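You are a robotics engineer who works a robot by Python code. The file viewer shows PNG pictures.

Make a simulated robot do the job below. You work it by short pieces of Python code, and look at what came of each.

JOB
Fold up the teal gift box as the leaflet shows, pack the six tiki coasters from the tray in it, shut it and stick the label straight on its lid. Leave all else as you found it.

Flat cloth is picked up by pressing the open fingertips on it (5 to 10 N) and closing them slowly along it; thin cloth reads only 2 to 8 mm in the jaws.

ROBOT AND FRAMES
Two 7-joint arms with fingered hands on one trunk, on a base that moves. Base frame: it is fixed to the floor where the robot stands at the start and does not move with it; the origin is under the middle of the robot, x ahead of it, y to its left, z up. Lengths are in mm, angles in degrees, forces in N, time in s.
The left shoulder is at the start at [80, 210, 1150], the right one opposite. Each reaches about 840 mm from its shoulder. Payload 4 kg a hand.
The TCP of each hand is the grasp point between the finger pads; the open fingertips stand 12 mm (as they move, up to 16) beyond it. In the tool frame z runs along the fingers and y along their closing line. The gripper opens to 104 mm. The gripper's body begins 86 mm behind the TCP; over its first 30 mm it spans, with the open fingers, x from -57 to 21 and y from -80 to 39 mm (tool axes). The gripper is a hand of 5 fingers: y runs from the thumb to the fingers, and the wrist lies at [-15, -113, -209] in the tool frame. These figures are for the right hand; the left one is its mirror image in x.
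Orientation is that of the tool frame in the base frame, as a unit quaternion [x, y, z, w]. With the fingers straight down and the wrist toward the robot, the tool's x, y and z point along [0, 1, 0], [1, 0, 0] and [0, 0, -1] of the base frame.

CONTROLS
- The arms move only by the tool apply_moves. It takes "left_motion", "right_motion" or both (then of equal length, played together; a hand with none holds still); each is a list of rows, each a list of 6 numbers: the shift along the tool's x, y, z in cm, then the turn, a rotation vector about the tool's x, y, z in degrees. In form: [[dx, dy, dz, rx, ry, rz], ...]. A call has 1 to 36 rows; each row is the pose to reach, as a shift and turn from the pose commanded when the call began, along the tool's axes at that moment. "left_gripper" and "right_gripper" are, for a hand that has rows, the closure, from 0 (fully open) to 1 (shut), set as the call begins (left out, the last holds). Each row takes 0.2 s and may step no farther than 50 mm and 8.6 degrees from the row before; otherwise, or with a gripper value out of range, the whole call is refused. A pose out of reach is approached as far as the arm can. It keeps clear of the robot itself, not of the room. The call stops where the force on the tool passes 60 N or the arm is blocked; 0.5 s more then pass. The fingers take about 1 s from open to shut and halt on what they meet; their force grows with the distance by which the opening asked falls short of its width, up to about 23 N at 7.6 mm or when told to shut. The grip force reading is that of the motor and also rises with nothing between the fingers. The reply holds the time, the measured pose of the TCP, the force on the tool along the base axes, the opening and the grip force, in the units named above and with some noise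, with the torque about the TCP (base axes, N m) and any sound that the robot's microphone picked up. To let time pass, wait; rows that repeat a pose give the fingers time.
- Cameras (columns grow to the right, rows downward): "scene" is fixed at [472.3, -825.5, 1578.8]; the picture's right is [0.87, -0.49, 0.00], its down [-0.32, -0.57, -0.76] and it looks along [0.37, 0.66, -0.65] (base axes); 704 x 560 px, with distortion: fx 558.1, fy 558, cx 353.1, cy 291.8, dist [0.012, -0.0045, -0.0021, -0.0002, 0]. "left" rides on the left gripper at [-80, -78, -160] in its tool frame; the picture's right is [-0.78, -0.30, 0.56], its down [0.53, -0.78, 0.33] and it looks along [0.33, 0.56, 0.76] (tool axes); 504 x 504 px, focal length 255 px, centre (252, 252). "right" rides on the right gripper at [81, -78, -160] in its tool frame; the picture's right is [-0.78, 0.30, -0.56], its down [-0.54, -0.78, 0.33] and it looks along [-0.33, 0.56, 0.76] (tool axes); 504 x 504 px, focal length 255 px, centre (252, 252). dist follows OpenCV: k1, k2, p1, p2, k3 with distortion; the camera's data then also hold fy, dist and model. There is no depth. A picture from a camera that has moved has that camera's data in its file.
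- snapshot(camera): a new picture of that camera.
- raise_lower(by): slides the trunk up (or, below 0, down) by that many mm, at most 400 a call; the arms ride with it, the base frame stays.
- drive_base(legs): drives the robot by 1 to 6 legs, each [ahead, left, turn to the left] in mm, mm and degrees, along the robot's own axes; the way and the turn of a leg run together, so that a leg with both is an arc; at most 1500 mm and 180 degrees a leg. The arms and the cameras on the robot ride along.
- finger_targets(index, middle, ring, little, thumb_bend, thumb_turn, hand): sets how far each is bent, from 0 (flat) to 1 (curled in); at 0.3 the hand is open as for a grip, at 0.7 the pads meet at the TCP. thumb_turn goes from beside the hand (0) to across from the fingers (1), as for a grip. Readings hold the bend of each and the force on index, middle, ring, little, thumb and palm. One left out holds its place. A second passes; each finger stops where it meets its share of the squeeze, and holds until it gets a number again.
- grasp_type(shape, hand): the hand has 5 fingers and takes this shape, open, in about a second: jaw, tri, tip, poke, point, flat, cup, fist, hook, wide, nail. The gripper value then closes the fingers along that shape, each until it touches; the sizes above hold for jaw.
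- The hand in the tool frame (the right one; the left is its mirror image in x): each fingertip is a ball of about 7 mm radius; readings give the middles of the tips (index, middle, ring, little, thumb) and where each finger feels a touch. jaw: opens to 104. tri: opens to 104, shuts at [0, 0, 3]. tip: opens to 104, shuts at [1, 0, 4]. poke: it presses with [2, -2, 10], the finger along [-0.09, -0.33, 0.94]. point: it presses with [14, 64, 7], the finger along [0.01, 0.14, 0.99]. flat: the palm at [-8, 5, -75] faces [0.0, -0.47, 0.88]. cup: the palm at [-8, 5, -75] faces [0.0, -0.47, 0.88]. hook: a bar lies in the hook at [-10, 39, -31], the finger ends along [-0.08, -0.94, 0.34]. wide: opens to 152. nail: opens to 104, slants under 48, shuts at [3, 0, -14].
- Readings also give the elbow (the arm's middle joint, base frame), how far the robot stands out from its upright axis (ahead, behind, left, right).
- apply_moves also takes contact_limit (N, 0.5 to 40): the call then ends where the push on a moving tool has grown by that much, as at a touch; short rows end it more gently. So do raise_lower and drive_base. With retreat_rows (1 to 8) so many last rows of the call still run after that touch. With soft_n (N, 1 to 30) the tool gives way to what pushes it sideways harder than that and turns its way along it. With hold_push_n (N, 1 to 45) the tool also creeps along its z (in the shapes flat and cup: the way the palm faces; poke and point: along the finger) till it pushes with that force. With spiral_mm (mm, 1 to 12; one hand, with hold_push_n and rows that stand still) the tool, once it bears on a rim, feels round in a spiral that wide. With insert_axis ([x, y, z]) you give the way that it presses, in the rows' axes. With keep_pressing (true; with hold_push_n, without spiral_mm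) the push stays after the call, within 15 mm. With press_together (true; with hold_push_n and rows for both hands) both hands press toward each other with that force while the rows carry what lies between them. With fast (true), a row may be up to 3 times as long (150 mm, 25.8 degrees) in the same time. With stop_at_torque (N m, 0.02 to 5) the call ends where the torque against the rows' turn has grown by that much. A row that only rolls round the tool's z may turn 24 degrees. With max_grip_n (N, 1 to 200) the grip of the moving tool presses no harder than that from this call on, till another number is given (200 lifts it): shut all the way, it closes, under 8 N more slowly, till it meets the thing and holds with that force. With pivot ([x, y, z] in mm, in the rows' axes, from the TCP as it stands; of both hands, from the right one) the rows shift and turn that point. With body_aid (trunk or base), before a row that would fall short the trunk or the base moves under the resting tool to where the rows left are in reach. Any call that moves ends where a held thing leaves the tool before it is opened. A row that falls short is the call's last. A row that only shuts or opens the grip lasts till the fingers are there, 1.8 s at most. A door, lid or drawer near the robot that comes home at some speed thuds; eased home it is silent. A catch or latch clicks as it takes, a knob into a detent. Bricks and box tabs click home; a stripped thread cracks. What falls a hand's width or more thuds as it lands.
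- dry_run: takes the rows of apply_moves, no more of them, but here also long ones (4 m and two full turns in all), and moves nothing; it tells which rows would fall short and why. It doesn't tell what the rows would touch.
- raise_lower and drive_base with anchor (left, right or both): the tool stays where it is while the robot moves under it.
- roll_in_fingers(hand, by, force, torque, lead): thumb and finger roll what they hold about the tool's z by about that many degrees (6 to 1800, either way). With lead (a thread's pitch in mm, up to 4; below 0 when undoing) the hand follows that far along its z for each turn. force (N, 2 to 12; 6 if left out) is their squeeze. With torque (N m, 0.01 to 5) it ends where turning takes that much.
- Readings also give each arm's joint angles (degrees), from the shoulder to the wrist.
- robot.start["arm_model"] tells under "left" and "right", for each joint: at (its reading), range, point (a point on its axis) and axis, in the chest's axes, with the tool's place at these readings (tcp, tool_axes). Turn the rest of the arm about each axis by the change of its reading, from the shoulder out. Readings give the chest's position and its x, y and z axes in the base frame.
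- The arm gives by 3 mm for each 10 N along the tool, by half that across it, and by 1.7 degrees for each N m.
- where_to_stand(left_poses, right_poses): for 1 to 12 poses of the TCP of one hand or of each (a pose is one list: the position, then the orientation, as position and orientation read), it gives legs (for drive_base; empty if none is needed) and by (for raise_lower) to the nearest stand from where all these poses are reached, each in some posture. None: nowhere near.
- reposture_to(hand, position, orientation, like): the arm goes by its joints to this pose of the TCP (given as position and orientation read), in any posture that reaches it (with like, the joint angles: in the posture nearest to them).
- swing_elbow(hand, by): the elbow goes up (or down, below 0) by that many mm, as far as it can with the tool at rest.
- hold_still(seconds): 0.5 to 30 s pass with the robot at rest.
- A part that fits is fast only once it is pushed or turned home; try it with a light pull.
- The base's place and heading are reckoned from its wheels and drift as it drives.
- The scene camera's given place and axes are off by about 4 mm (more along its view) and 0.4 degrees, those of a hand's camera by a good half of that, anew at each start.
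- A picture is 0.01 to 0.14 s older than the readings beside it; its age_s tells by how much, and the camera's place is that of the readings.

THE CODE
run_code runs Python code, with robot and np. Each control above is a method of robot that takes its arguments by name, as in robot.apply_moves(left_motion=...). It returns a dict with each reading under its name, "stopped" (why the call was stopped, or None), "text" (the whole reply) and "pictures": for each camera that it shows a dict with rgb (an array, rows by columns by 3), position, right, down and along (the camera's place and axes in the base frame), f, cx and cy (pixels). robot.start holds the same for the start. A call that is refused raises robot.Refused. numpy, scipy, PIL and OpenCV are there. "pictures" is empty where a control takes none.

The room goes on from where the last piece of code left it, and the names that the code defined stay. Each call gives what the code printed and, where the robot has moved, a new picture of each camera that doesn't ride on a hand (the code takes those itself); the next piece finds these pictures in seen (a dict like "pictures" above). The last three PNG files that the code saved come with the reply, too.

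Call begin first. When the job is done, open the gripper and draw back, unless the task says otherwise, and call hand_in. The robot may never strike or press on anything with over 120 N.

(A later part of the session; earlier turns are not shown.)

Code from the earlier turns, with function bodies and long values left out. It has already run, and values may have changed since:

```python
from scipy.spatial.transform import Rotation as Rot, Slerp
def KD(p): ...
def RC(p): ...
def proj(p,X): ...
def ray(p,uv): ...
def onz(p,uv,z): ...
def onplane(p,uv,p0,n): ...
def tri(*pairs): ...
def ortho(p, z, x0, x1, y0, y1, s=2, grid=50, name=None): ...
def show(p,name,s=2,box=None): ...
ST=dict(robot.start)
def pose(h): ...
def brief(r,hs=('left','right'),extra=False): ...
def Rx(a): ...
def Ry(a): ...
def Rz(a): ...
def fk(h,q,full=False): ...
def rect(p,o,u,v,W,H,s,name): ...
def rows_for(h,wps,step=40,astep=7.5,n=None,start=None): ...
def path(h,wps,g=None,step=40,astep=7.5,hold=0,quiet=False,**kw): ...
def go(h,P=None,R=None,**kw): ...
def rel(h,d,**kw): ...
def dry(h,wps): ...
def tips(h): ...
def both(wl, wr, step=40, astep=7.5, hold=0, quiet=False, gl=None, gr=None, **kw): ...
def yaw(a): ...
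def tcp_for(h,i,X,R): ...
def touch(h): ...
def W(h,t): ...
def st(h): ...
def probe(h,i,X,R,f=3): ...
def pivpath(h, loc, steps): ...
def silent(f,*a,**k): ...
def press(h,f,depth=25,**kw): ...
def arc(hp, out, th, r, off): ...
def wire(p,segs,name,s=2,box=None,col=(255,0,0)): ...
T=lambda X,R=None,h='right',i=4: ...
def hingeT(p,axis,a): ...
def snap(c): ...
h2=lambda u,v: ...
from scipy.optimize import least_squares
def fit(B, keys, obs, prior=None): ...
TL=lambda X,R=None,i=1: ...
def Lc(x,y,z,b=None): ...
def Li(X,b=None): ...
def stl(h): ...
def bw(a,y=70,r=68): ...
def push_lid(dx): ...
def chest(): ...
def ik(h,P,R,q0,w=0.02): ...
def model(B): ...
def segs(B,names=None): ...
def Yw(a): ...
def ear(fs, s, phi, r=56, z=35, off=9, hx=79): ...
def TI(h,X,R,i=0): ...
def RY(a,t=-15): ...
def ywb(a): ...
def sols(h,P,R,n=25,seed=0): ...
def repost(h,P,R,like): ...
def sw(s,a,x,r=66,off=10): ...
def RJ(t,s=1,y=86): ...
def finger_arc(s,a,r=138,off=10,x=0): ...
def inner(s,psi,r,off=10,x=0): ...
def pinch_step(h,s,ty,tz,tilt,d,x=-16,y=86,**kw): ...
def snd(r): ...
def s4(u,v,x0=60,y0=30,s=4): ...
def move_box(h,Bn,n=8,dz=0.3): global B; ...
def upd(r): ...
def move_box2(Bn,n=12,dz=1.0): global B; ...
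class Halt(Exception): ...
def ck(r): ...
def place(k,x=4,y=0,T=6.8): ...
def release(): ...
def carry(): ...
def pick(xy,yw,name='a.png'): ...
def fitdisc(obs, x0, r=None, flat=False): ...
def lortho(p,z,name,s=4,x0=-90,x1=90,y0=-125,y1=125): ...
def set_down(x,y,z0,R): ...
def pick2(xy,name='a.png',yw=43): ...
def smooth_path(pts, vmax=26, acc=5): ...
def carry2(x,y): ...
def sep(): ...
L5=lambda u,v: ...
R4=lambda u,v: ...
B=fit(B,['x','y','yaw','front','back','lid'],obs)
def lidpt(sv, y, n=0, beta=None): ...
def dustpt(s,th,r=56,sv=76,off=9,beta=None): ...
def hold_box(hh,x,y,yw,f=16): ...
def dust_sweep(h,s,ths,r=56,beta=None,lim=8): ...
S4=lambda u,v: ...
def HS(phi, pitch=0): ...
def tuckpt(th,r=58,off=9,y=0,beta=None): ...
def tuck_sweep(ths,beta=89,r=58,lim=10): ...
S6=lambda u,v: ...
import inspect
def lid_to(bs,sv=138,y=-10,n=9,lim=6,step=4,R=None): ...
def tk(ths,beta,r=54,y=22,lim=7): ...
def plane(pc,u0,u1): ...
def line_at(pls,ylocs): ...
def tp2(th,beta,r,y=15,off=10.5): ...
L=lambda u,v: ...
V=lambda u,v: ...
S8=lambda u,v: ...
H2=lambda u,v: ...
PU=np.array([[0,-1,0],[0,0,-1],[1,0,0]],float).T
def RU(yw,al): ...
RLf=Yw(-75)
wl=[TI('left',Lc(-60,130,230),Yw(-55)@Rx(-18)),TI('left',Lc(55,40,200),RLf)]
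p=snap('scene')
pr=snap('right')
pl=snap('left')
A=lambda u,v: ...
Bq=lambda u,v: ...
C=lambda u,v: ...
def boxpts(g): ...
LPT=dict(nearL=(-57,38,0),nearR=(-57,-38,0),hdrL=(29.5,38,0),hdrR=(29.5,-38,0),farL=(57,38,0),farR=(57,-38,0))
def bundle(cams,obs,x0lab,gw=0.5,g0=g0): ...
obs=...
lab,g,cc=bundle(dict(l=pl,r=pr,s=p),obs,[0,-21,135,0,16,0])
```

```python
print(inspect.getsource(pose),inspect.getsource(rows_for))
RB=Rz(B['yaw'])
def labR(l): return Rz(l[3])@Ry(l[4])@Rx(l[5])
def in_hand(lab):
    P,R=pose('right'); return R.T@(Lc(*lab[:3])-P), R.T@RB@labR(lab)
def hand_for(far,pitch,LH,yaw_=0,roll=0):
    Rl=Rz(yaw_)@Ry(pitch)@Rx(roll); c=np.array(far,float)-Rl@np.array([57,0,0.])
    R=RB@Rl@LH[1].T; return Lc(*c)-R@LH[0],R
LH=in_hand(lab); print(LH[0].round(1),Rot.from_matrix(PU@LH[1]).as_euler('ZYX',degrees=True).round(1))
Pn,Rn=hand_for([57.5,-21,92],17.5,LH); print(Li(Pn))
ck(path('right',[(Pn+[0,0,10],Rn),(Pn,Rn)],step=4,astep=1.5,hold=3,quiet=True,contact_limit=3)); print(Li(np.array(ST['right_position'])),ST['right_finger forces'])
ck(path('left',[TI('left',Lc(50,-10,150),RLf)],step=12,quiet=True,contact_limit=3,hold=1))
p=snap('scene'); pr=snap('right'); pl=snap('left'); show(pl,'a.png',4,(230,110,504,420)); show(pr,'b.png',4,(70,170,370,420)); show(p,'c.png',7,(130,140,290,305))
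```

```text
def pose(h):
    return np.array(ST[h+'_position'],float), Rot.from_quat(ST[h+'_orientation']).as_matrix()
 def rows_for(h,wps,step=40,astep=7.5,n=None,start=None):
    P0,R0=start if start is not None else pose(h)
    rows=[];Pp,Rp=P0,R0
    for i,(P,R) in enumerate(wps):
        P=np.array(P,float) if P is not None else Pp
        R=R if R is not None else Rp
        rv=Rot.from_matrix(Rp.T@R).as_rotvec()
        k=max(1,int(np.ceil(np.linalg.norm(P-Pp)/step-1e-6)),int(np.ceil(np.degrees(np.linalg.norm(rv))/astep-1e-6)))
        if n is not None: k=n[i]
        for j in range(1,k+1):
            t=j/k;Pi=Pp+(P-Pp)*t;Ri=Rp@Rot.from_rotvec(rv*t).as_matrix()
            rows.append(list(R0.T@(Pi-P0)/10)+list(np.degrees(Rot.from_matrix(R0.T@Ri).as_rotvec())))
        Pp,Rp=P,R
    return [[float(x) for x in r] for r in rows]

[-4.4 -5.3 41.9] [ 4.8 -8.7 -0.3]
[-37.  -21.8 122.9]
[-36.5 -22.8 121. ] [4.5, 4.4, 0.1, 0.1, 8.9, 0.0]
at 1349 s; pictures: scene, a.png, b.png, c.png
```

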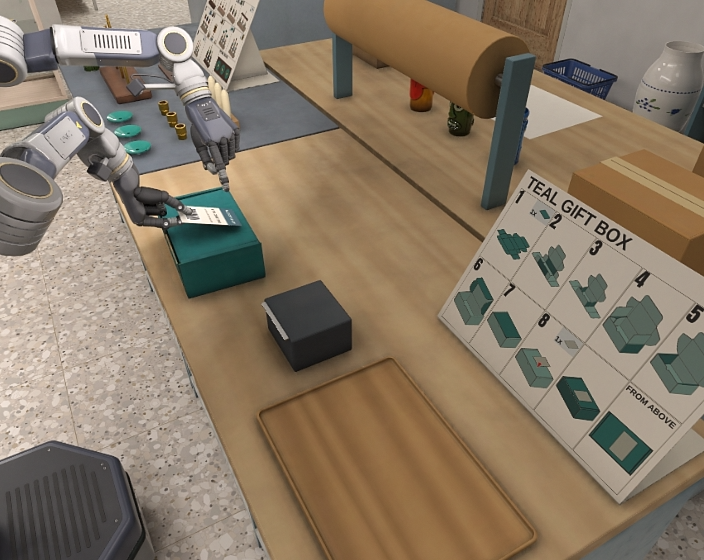

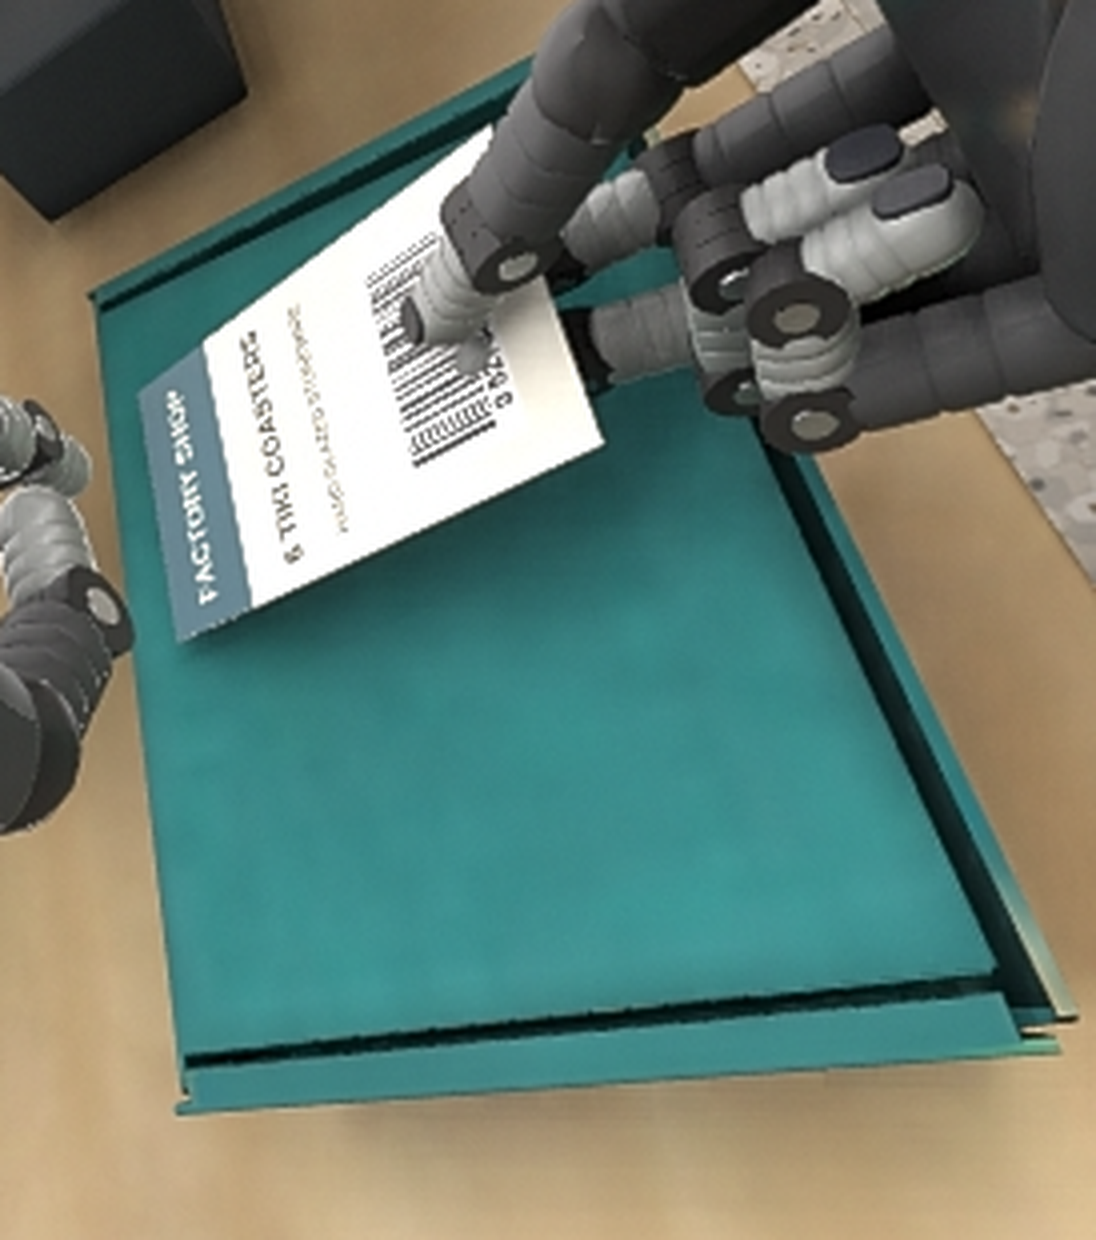

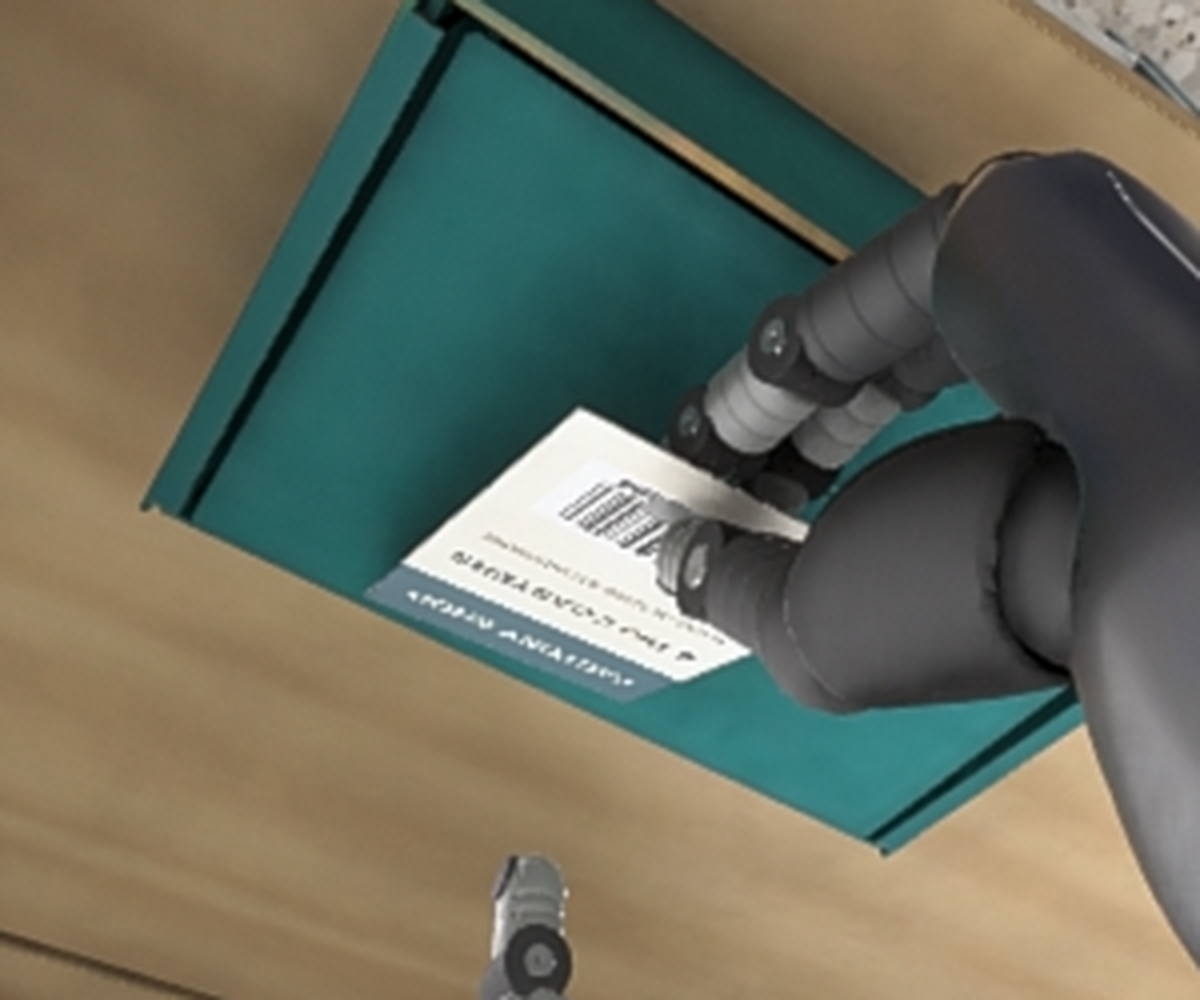

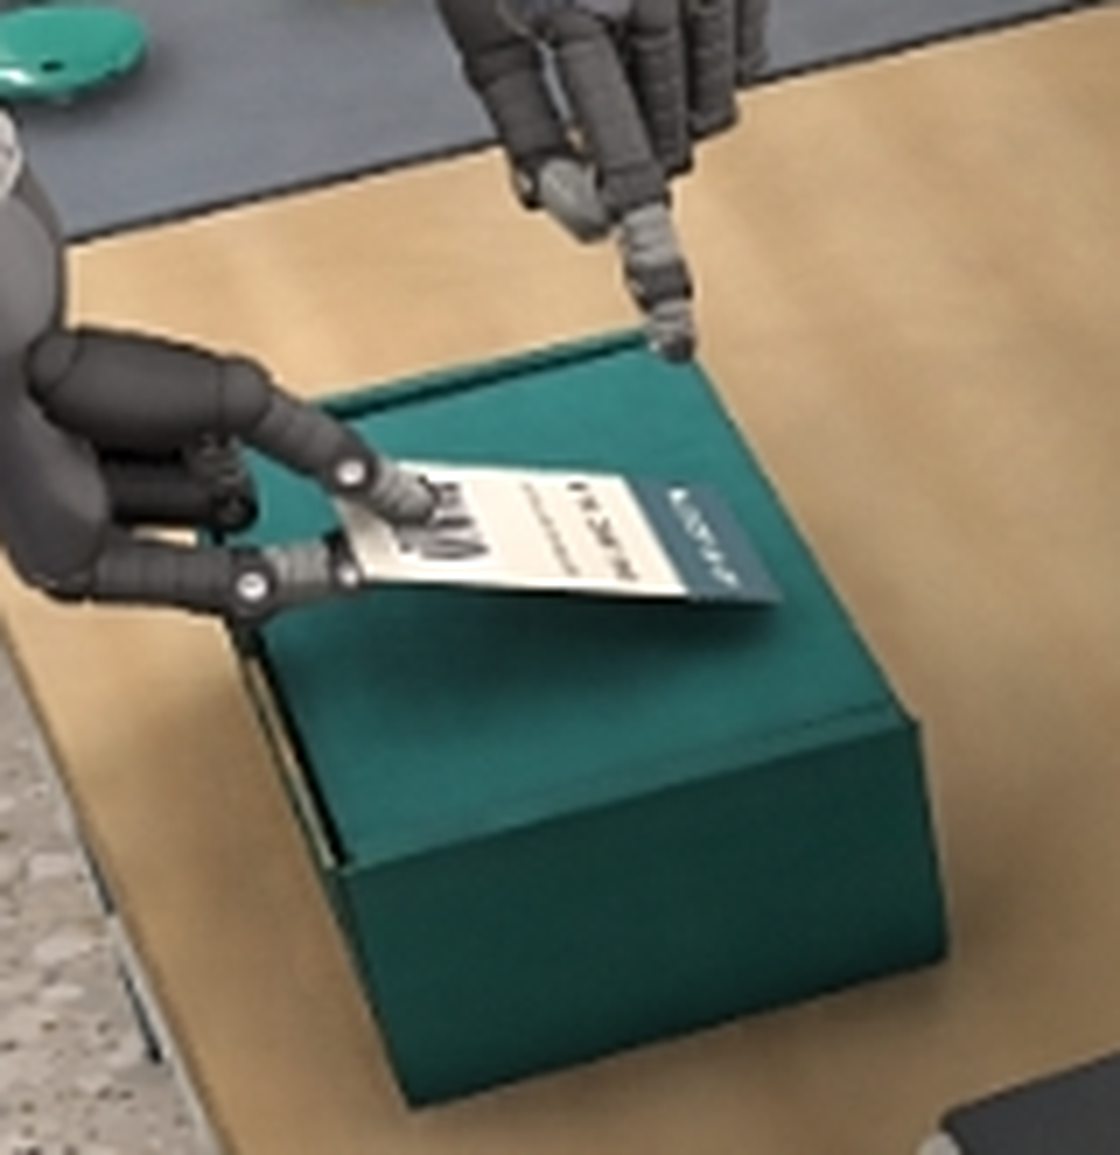

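```python
A=lambda u,v:s4(u,v,230,110,4); Bq=lambda u,v:s4(u,v,70,170,4); C=lambda u,v:s4(u,v,130,140,7)
def boxpts(g):
    xb,yo,zt,yl,xf,zf,xw,yw_,yn,zw=g
    return dict(BLo=(xb+1,yo,zt-1),BRo=(xb+1,-yo,zt-1),lBL=(xb-1,yl,zt),lBR=(xb-1,-yl,zt),lFL=(xf,yl,zf),lFR=(xf,-yl,zf),wL=(xw,yw_,zw),wR=(xw,-yw_,zw),nR=(xw,-yn,zw),nL=(xw,yn,zw),
                bFR=(-79.5,-121,-3),bFL=(-79.5,121,-3),bBR=(79.5,-121,-3),bBL=(79.5,121,-3))
obs=[('l',k,A(*v)) for k,v in dict(BLo=(175,1114),BRo=(87,296),lBL=(181,1054),lBR=(100,314),lFL=(997,968),wL=(1068,1015),nearL=(605,442),hdrL=(253,607),hdrR=(203,342),farL=(178,643),farR=(137,391)).items()]
obs+=[('r',k,Bq(*v)) for k,v in dict(BLo=(886,857),BRo=(140,510),lBL=(863,838),lBR=(193,524),lFR=(470,28),nearR=(579,406),hdrL=(682,682),hdrR=(401,563),farL=(627,704),farR=(363,596)).items()]
obs+=[('s',k,C(*v)) for k,v in dict(BRo=(918,722),wR=(330,865),nR=(252,658),bFR=(412,1107),bBR=(946,958),hdrL=(624,475),hdrR=(688,598),farL=(708,481),farR=(782,603),nearR=(368,579)).items()]
lab,g,cc=bundle(dict(l=pl,r=pr,s=p),obs,[0,-21,110,0,17,0])
print(Li(np.array(ST['right_position'])))
```

```text
label c [  4.7 -23.8 107.9] yaw,pitch,roll [-2.1  18.16 -4.46]
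g [ 77.1 119.4  81.6 107.4 -75.2  79.  -80.9 114.9  11.7  81.2]
{'l': [-2.4, 0.9, 2.7, -0.2, -0.1, -0.2], 'r': [-0.9, 0.3, 1.7, -0.1, 0.1, -0.1], 's': [0.2, 1.1, -1.9, 0.0, -0.1, 0.1]}
rms 0.5 [('l', 'lBR', [-1.5, 1.3]), ('r', 'BRo', [0.2, -1.0]), ('r', 'lBR', [-1.1, 0.5]), ('s', 'bFR', [-1.1, 1.1]), ('s', 'bBR', [1.2, 0.1])]
{'nearL': [-48.9, 16.1, 122.8], 'nearR': [-49.9, -59.7, 128.4], 'farL': [59.3, 12.2, 87.3], 'farR': [58.4, -63.6, 92.9]}
[-36.4 -23.  121.1]
at 1349 s; pictures: none, as the robot has not moved
```

```python
LH=in_hand(lab); print(LH[0].round(1),Rot.from_matrix(PU@LH[1]).as_euler('ZYX',degrees=True).round(1))
Pn,Rn=hand_for([57.5,-21,87],18,LH,roll=-0.8); print(Li(Pn))
ck(path('right',[(Pn,Rn)],step=1,astep=0.6,hold=4,quiet=True,contact_limit=3)); print(Li(np.array(ST['right_position'])),ST['right_finger forces'],ST['right_fingertips'],Rot.from_matrix(Rn.T@pose('right')[1]).as_rotvec(degrees=True).round(2))
p=snap('scene'); pr=snap('right'); pl=snap('left'); show(pl,'a.png',4,(230,110,504,420)); show(pr,'b.png',4,(70,170,370,420)); show(p,'c.png',7,(130,140,290,305))
```

```text
[-2.5 -6.3 42.7] [ 2.4 -8.  -3.8]
[-37.9 -21.8 117.7]
[-39.2 -20.2 118.4] [5.0, 4.9, 0.1, 0.1, 9.8, 0.0] [[8.8, 3.3, 2.5], [-8.7, 5.6, 4.4], [-25.7, -3.8, -66.1], [-36.7, -6.3, -70.2], [-0.1, -6.5, 1.6]] [ 0.21  0.3  -0.05]
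at 1351 s; pictures: scene, a.png, b.png, c.png
```

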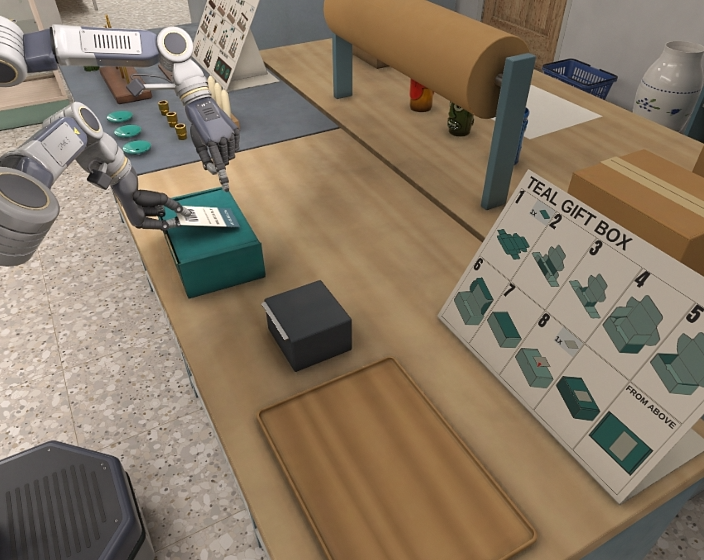

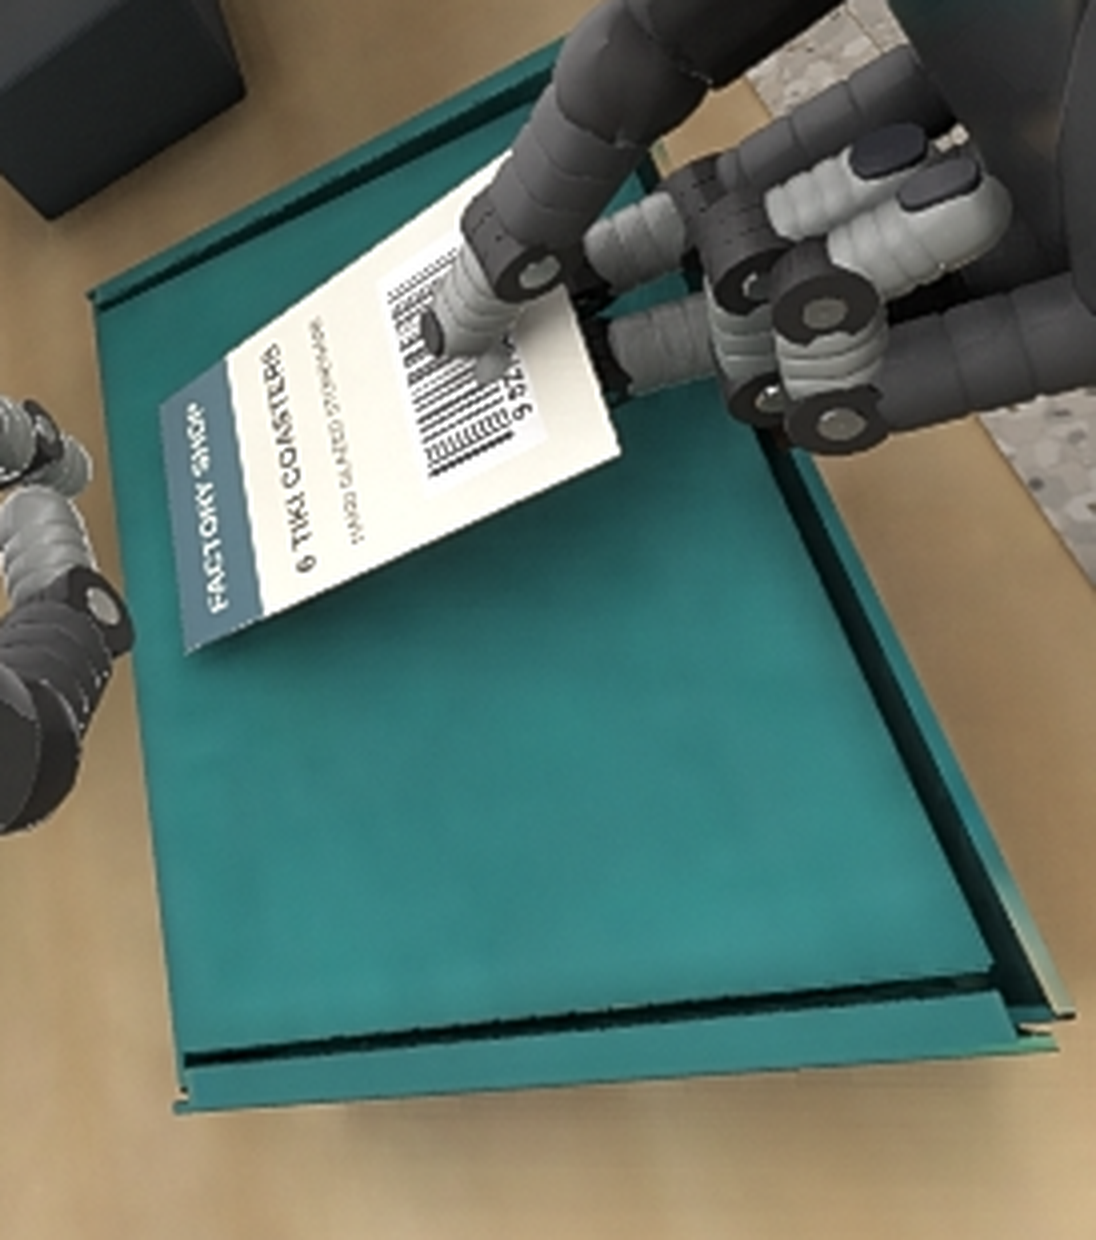

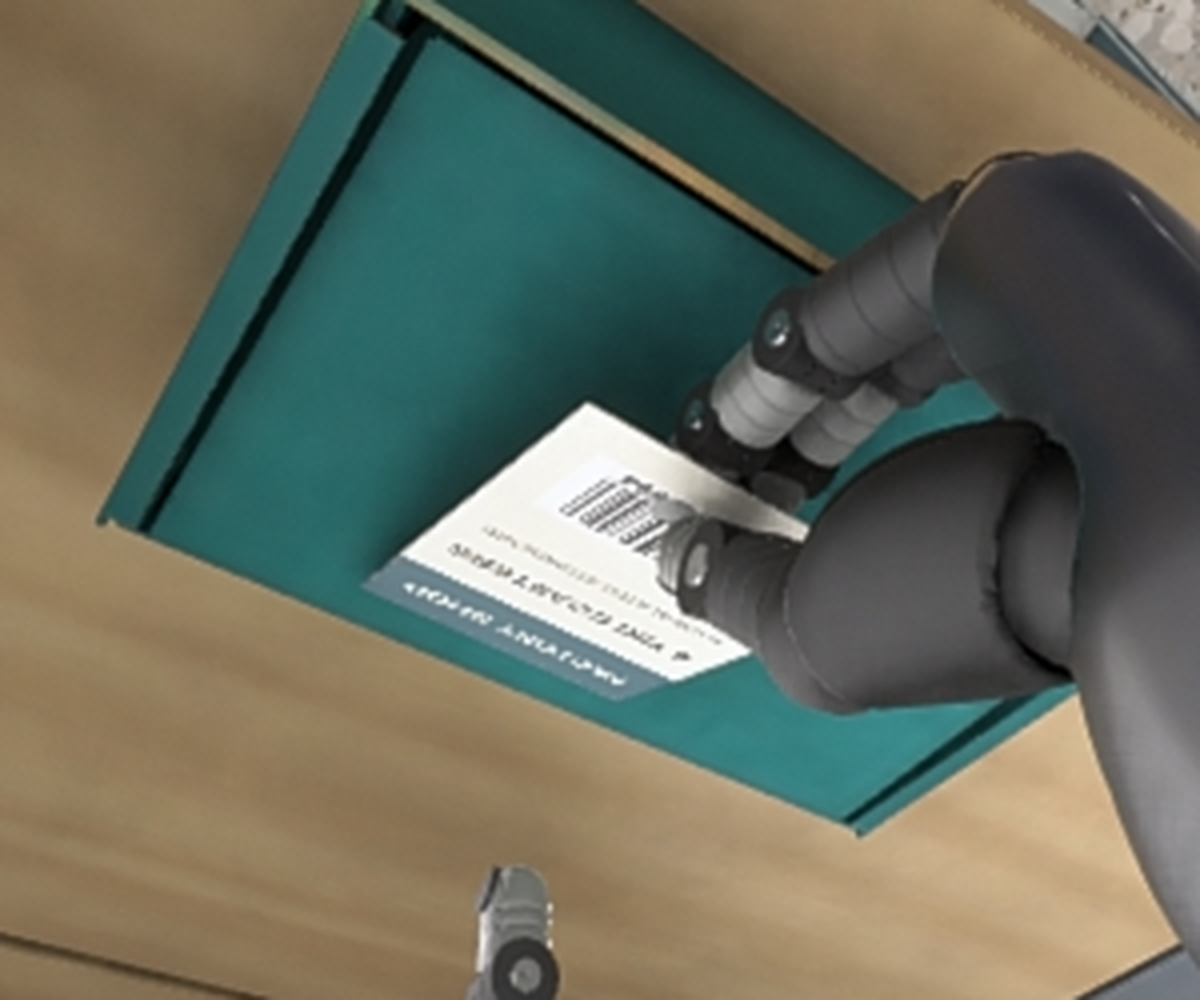

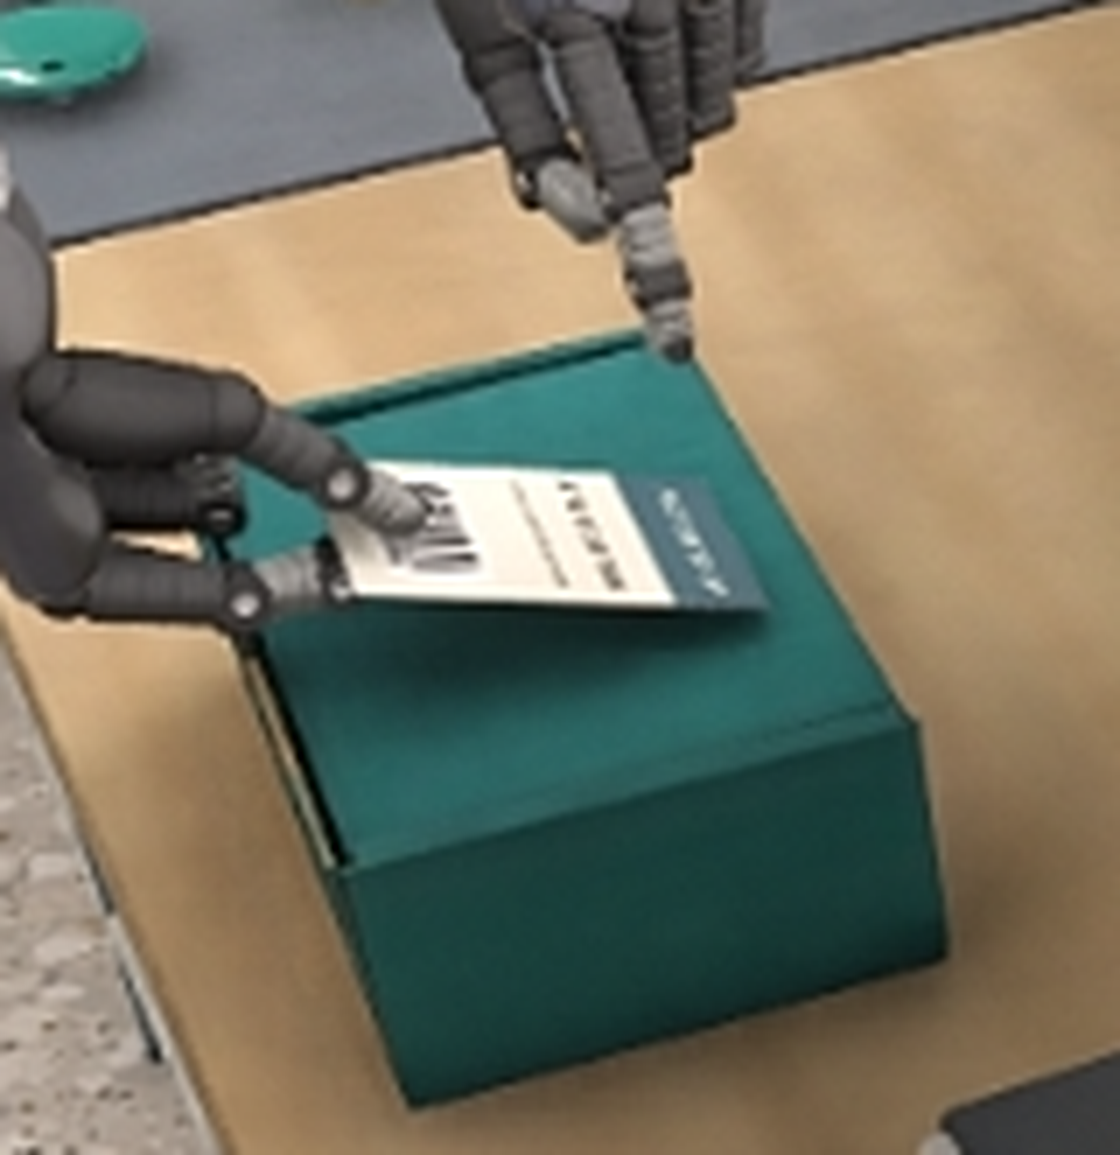

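```python
obs=[('l',k,A(*v)) for k,v in dict(BLo=(173,1114),BRo=(86,296),lBL=(181,1053),lBR=(99,314),lFL=(994,967),wL=(1066,1014),nearL=(621,453),hdrL=(264,614),hdrR=(225,357),farL=(186,654),farR=(160,404)).items()]
obs+=[('r',k,Bq(*v)) for k,v in dict(BLo=(863,838),BRo=(95,524),lBL=(840,820),lBR=(151,537),lFR=(430,36),nearR=(586,402),hdrL=(678,680),hdrR=(399,553),farL=(619,703),farR=(360,584)).items()]
obs+=[('s',k,C(*v)) for k,v in dict(BRo=(918,722),wR=(330,865),nR=(252,658),bFR=(412,1107),bBR=(946,958),hdrL=(609,473),hdrR=(677,606),farL=(698,478),farR=(768,611),nearR=(355,596)).items()]
lab,g,cc=bundle(dict(l=pl,r=pr,s=p),obs,[0,-21,110,0,17,0])
LH=in_hand(lab); print(LH[0].round(1),Rot.from_matrix(PU@LH[1]).as_euler('ZYX',degrees=True).round(1))
```

```text
label c [  2.3 -20.7 104.9] yaw,pitch,roll [-1.86 17.9  -0.29]
g [ 77.8 120.   81.9 107.7 -74.7  79.9 -80.6 115.2  12.   81.5]
{'l': [-2.3, 0.2, 2.1, -0.1, -0.1, -0.2], 'r': [0.0, -0.0, 1.1, 0.0, 0.2, 0.0], 's': [0.5, 1.8, -1.8, 0.0, -0.1, 0.2]}
rms 0.51 [('l', 'BLo', [1.1, -0.1]), ('l', 'lBL', [-1.2, -0.0]), ('l', 'lBR', [-1.3, 1.4]), ('r', 'BRo', [0.3, -1.1]), ('s', 'bFR', [-1.3, 1.2])]
{'nearL': [-50.7, 19.0, 122.3], 'nearR': [-53.1, -57.0, 122.6], 'farL': [57.7, 15.5, 87.2], 'farR': [55.3, -60.5, 87.6]}
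[-1.5 -6.  43.2] [ 0.9 -8.  -2.4]
at 1351 s; pictures: none, as the robot has not moved
```

```python
Pn,Rn=hand_for([57.8,-21,84],18,LH,yaw_=0.6,roll=0); print(Li(Pn))
ck(path('right',[(Pn,Rn)],step=1,astep=0.8,hold=2,quiet=True,contact_limit=3)); print(Li(np.array(ST['right_position'])),ST['right_finger forces'],ST['right_fingertips'],Rot.from_matrix(Rn.T@pose('right')[1]).as_rotvec(degrees=True).round(2))
def warpX(cam,c,Xl):
    Xw=np.array([Lc(*x) for x in np.atleast_2d(Xl)]); o=np.array(cam['position'],float)
    return o+(Xw+c[:3]-o)@Rot.from_rotvec(np.radians(c[3:])).as_matrix().T
from scipy.ndimage import map_coordinates
def track(cams,cc,lab0,verbose=True):
    # edges of the white field: (start,end,outward)
    E={'l':[((-55,38),(27,38),(0,1)),((-25,-38),(27,-38),(0,-1)),((29.5,-35),(29.5,35),(1,0)),((-57,22),(-57,36),(-1,0))],
       'r':[((-55,-38),(27,-38),(0,-1)),((29.5,-35),(29.5,35),(1,0)),((-57,-36),(-57,-18),(-1,0)),((10,38),(27,38),(0,1))],
       's':[((-25,38),(27,38),(0,1)),((-52,-38),(27,-38),(0,-1)),((29.5,-35),(29.5,35),(1,0))]}
    lab=np.array(lab0,float)
    for it,rng in enumerate((6,4,3)):
        M=[]
        for i,(cn,cam) in enumerate(cams.items()):
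            im=cam['rgb'][...,0].astype(float); Rl=labR(lab)
            for a,b,o in E[cn]:
                n=max(3,int(np.hypot(a[0]-b[0],a[1]-b[1])/4)); U=np.c_[np.linspace(a,b,n),np.zeros(n)]
                uv=proj(cam,warpX(cam,cc[i],lab[:3]+U@Rl.T)); t=uv[-1]-uv[0]; t/=np.linalg.norm(t); nn=np.array([t[1],-t[0]])
                uo=proj(cam,warpX(cam,cc[i],lab[:3]+(U+np.r_[o,0])@Rl.T))
                if (uo-uv).mean(0)@nn<0: nn=-nn
                ss=np.arange(-rng,rng+.01,.25)
                for u,q in zip(U,uv):
                    pr_=np.mean([map_coordinates(im,[q[1]+ss*nn[1]+k*t[1],q[0]+ss*nn[0]+k*t[0]],order=1) for k in(-1,0,1)],0)
                    gr=-(pr_[4:]-pr_[:-4]); j=gr.argmax()
                    if gr[j]>25 and 0<j<len(gr)-1:
                        w=np.clip(gr[max(0,j-3):j+4]-0.5*gr[j],0,None); s0=(w*ss[2:-2][max(0,j-3):j+4]).sum()/w.sum()
                        M.append((i,cn,u,q+s0*nn,nn))
        def f(x):
            Rl=labR(x); e=[]
            for i,cn in enumerate(cams):
                mm=[m for m in M if m[0]==i]
                if not mm: continue
                uv=proj(cams[cn],warpX(cams[cn],cc[i],x[:3]+np.array([m[2] for m in mm])@Rl.T))
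                e+=[(a-m[3])@m[4] for a,m in zip(uv,mm)]
            return np.array(e)
        s=least_squares(f,lab,loss='soft_l1',f_scale=0.5); lab=s.x
    Rl=labR(lab)
    if verbose: print('label',lab[:3].round(1),lab[3:].round(2),'n',len(M),'rms',np.sqrt((s.fun**2).mean()).round(2),{k:(lab[:3]+Rl@np.array(v,float)).round(1).tolist() for k,v in LPT.items() if k[0]=='f'})
    return lab
def predict(LH):
    P,R=pose('right'); return np.r_[Li(P+R@LH[0]),Rot.from_matrix(RB.T@R@LH[1]).as_euler('ZYX',degrees=True)]
print('check on old pictures'); track(dict(l=pl,r=pr,s=p),cc,lab)
p=snap('scene'); pr=snap('right'); pl=snap('left'); print(predict(LH).round(1))
lab=track(dict(l=pl,r=pr,s=p),cc,predict(LH))
show(pl,'a.png',4,(230,110,504,420))
```

```text
[-37.9 -22.8 115.1]
[-38.8 -24.7 115.5] [4.3, 4.5, 0.0, 0.1, 8.8, 0.0] [[8.3, 5.2, 4.1], [-8.7, 5.6, 4.4], [-25.7, -3.8, -66.1], [-36.7, -6.3, -70.2], [0.0, -5.1, 3.0]] [-0.02  0.28 -0.09]
check on old pictures
label [  2.5 -20.8 104.9] [-1.98 17.53 -0.76] n 147 rms 0.21 {'farL': [58.0, 15.3, 87.2], 'farR': [55.7, -60.7, 88.2]}
[  2.7 -23.6 101.9   0.3  18.   -0.2]
label [  4.7 -21.7 101.2] [ 1.91 17.82  1.14] n 147 rms 0.24 {'farL': [57.9, 18.1, 84.5], 'farR': [59.9, -57.9, 83.0]}
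at 1353 s; pictures: scene, a.png
```

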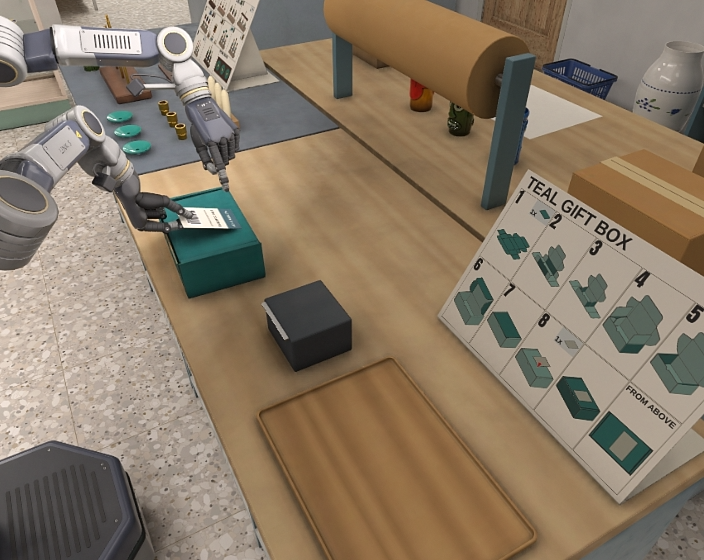

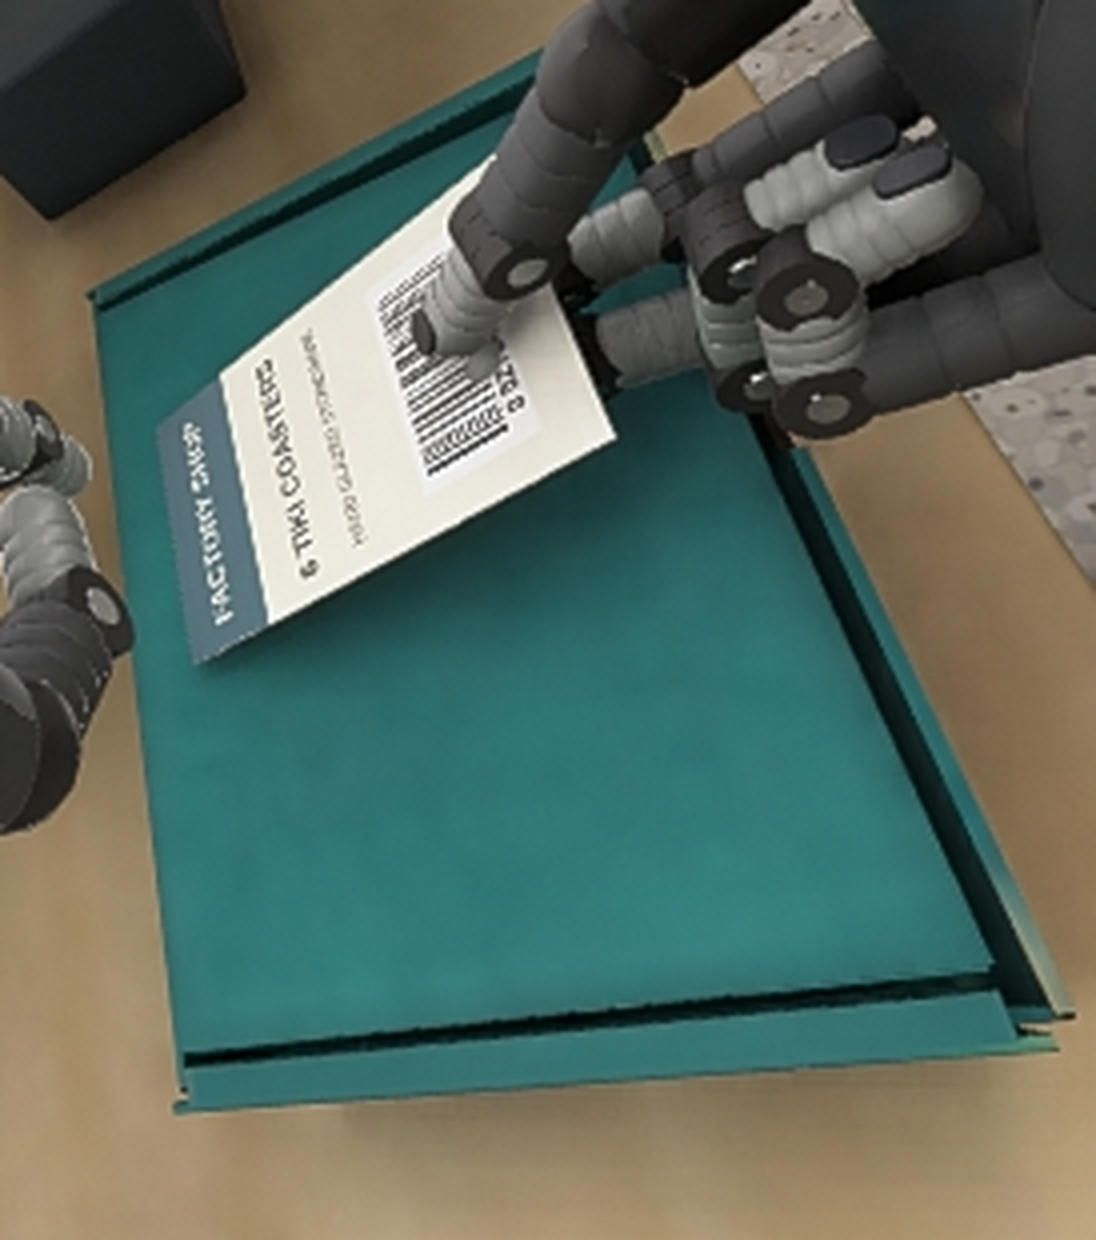

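```python
def measure():
    global p,pr,pl,lab,LH
    p=snap('scene'); pr=snap('right'); pl=snap('left')
    lab=track(dict(l=pl,r=pr,s=p),cc,predict(LH)); LH=in_hand(lab)
    print('  in hand',LH[0].round(1),Rot.from_matrix(PU@LH[1]).as_euler('ZYX',degrees=True).round(1),'F',ST['right_ft_force'],ST['right_finger forces'],'tcp',Li(pose('right')[0]).round(1))
LH=in_hand(lab)
Pn,Rn=hand_for([57.8,-21,83.3],17.8,LH,yaw_=0.2,roll=0.3)
ck(path('right',[(Pn,Rn)],step=1,astep=0.8,hold=1,quiet=True,contact_limit=3)); measure()
```

```text
label [  2.1 -20.4 102. ] [ 0.8  18.14  0.43] n 147 rms 0.34 {'farL': [55.8, 18.3, 84.6], 'farR': [56.7, -57.7, 84.0]}
  in hand [-3.6 -6.8 44.3] [ 2.7 -7.8 -2.1] F [0.5, -0.9, -0.2] [4.3, 4.5, 0.0, 0.0, 8.8, 0.1] tcp [-40.8 -22.5 115.3]
at 1354 s; pictures: scene
```

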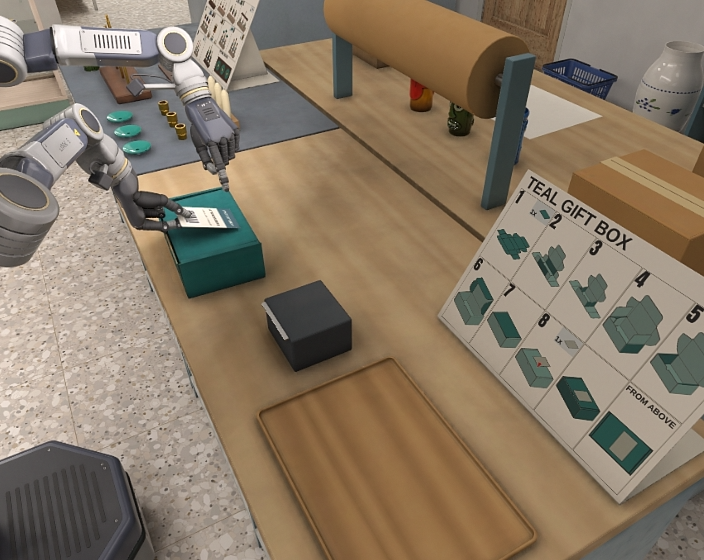

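```python
Pn,Rn=hand_for([57.5,-21,79.5],18.1,LH,yaw_=0.0,roll=0.2)
ck(path('right',[(Pn,Rn)],step=1.5,astep=0.8,hold=1,quiet=True,contact_limit=3)); measure()
show(pl,'a.png',4,(230,110,504,420)); show(p,'c.png',7,(130,140,290,305))
```

```text
label [  4.6 -21.4  98. ] [ 0.21 15.85 -0.09] n 147 rms 0.45 {'farL': [59.3, 16.9, 82.4], 'farR': [59.6, -59.1, 82.5]}
  in hand [-2.8 -7.3 43.3] [  2.6 -10.2  -2.5] F [-0.4, -0.3, 0.6] [4.3, 4.5, 0.0, 0.1, 9.1, 0.1] tcp [-37.6 -22.4 110.5]
at 1355 s; pictures: scene, a.png, c.png
```

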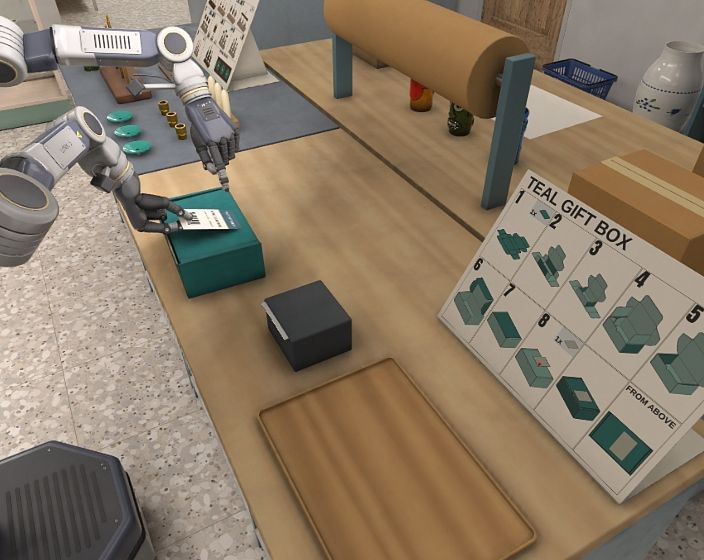

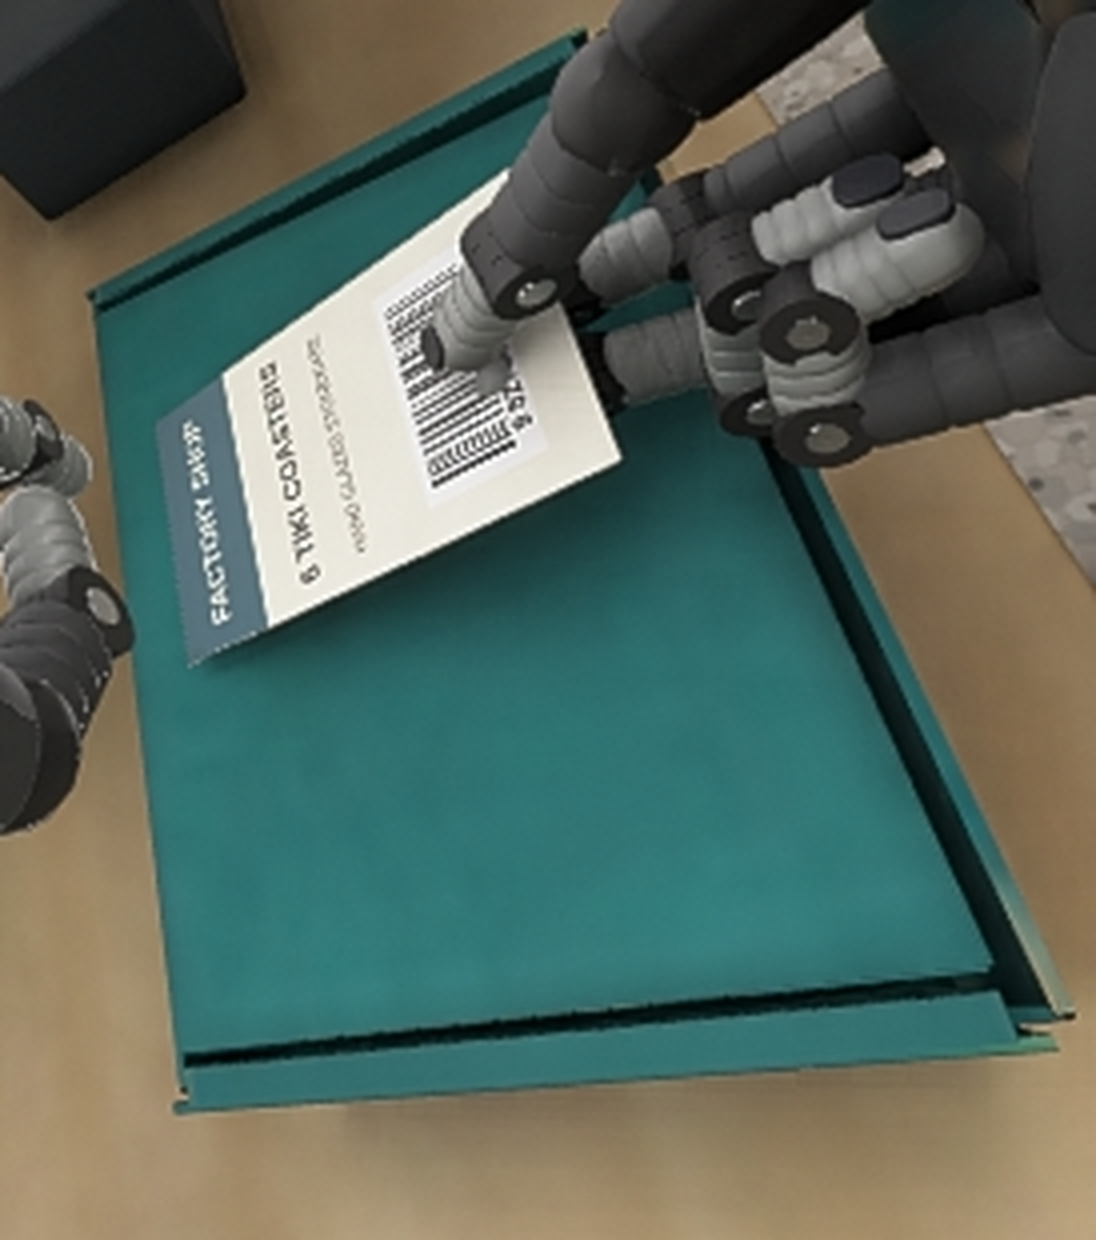

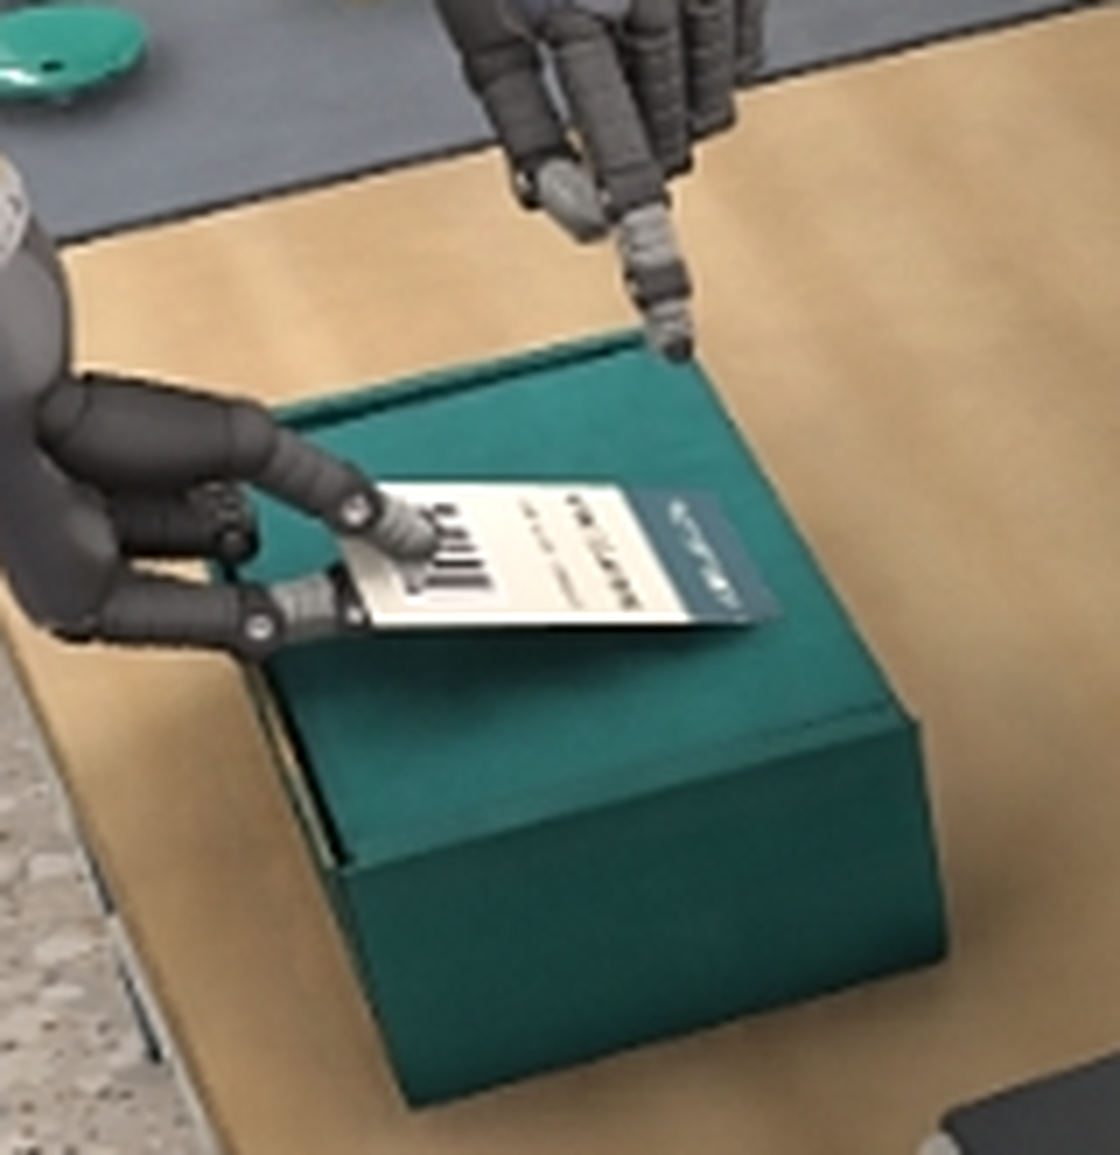

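```python
ck(path('left',[TI('left',Lc(49,-21,104),RLf)],step=8,quiet=True,contact_limit=3,hold=1)); stl('left'); print(Li(tips('left'))[0])
measure()
show(pl,'a.png',2); show(p,'c.png',7,(130,140,290,305))
```

```text
left Ploc [ 47.6  43.2 100.6] F [0.4, -0.3, -0.2] ff [0.0, 0.1, 0.0, 0.0, 0.0, 0.0] touch []
[ 49.9 -21.4 101.2]
label [  6.5 -21.5  97.6] [ 0.23 16.77 -0.03] n 143 rms 0.59 {'farL': [61.0, 16.8, 81.2], 'farR': [61.3, -59.2, 81.2]}
  in hand [-2.8 -7.7 45.3] [ 2.5 -9.3 -2.4] F [-0.2, 0.4, -0.2] [4.4, 4.6, 0.0, 0.0, 8.9, 0.0] tcp [-37.6 -22.4 110.6]
at 1358 s; pictures: scene, a.png, c.png
```

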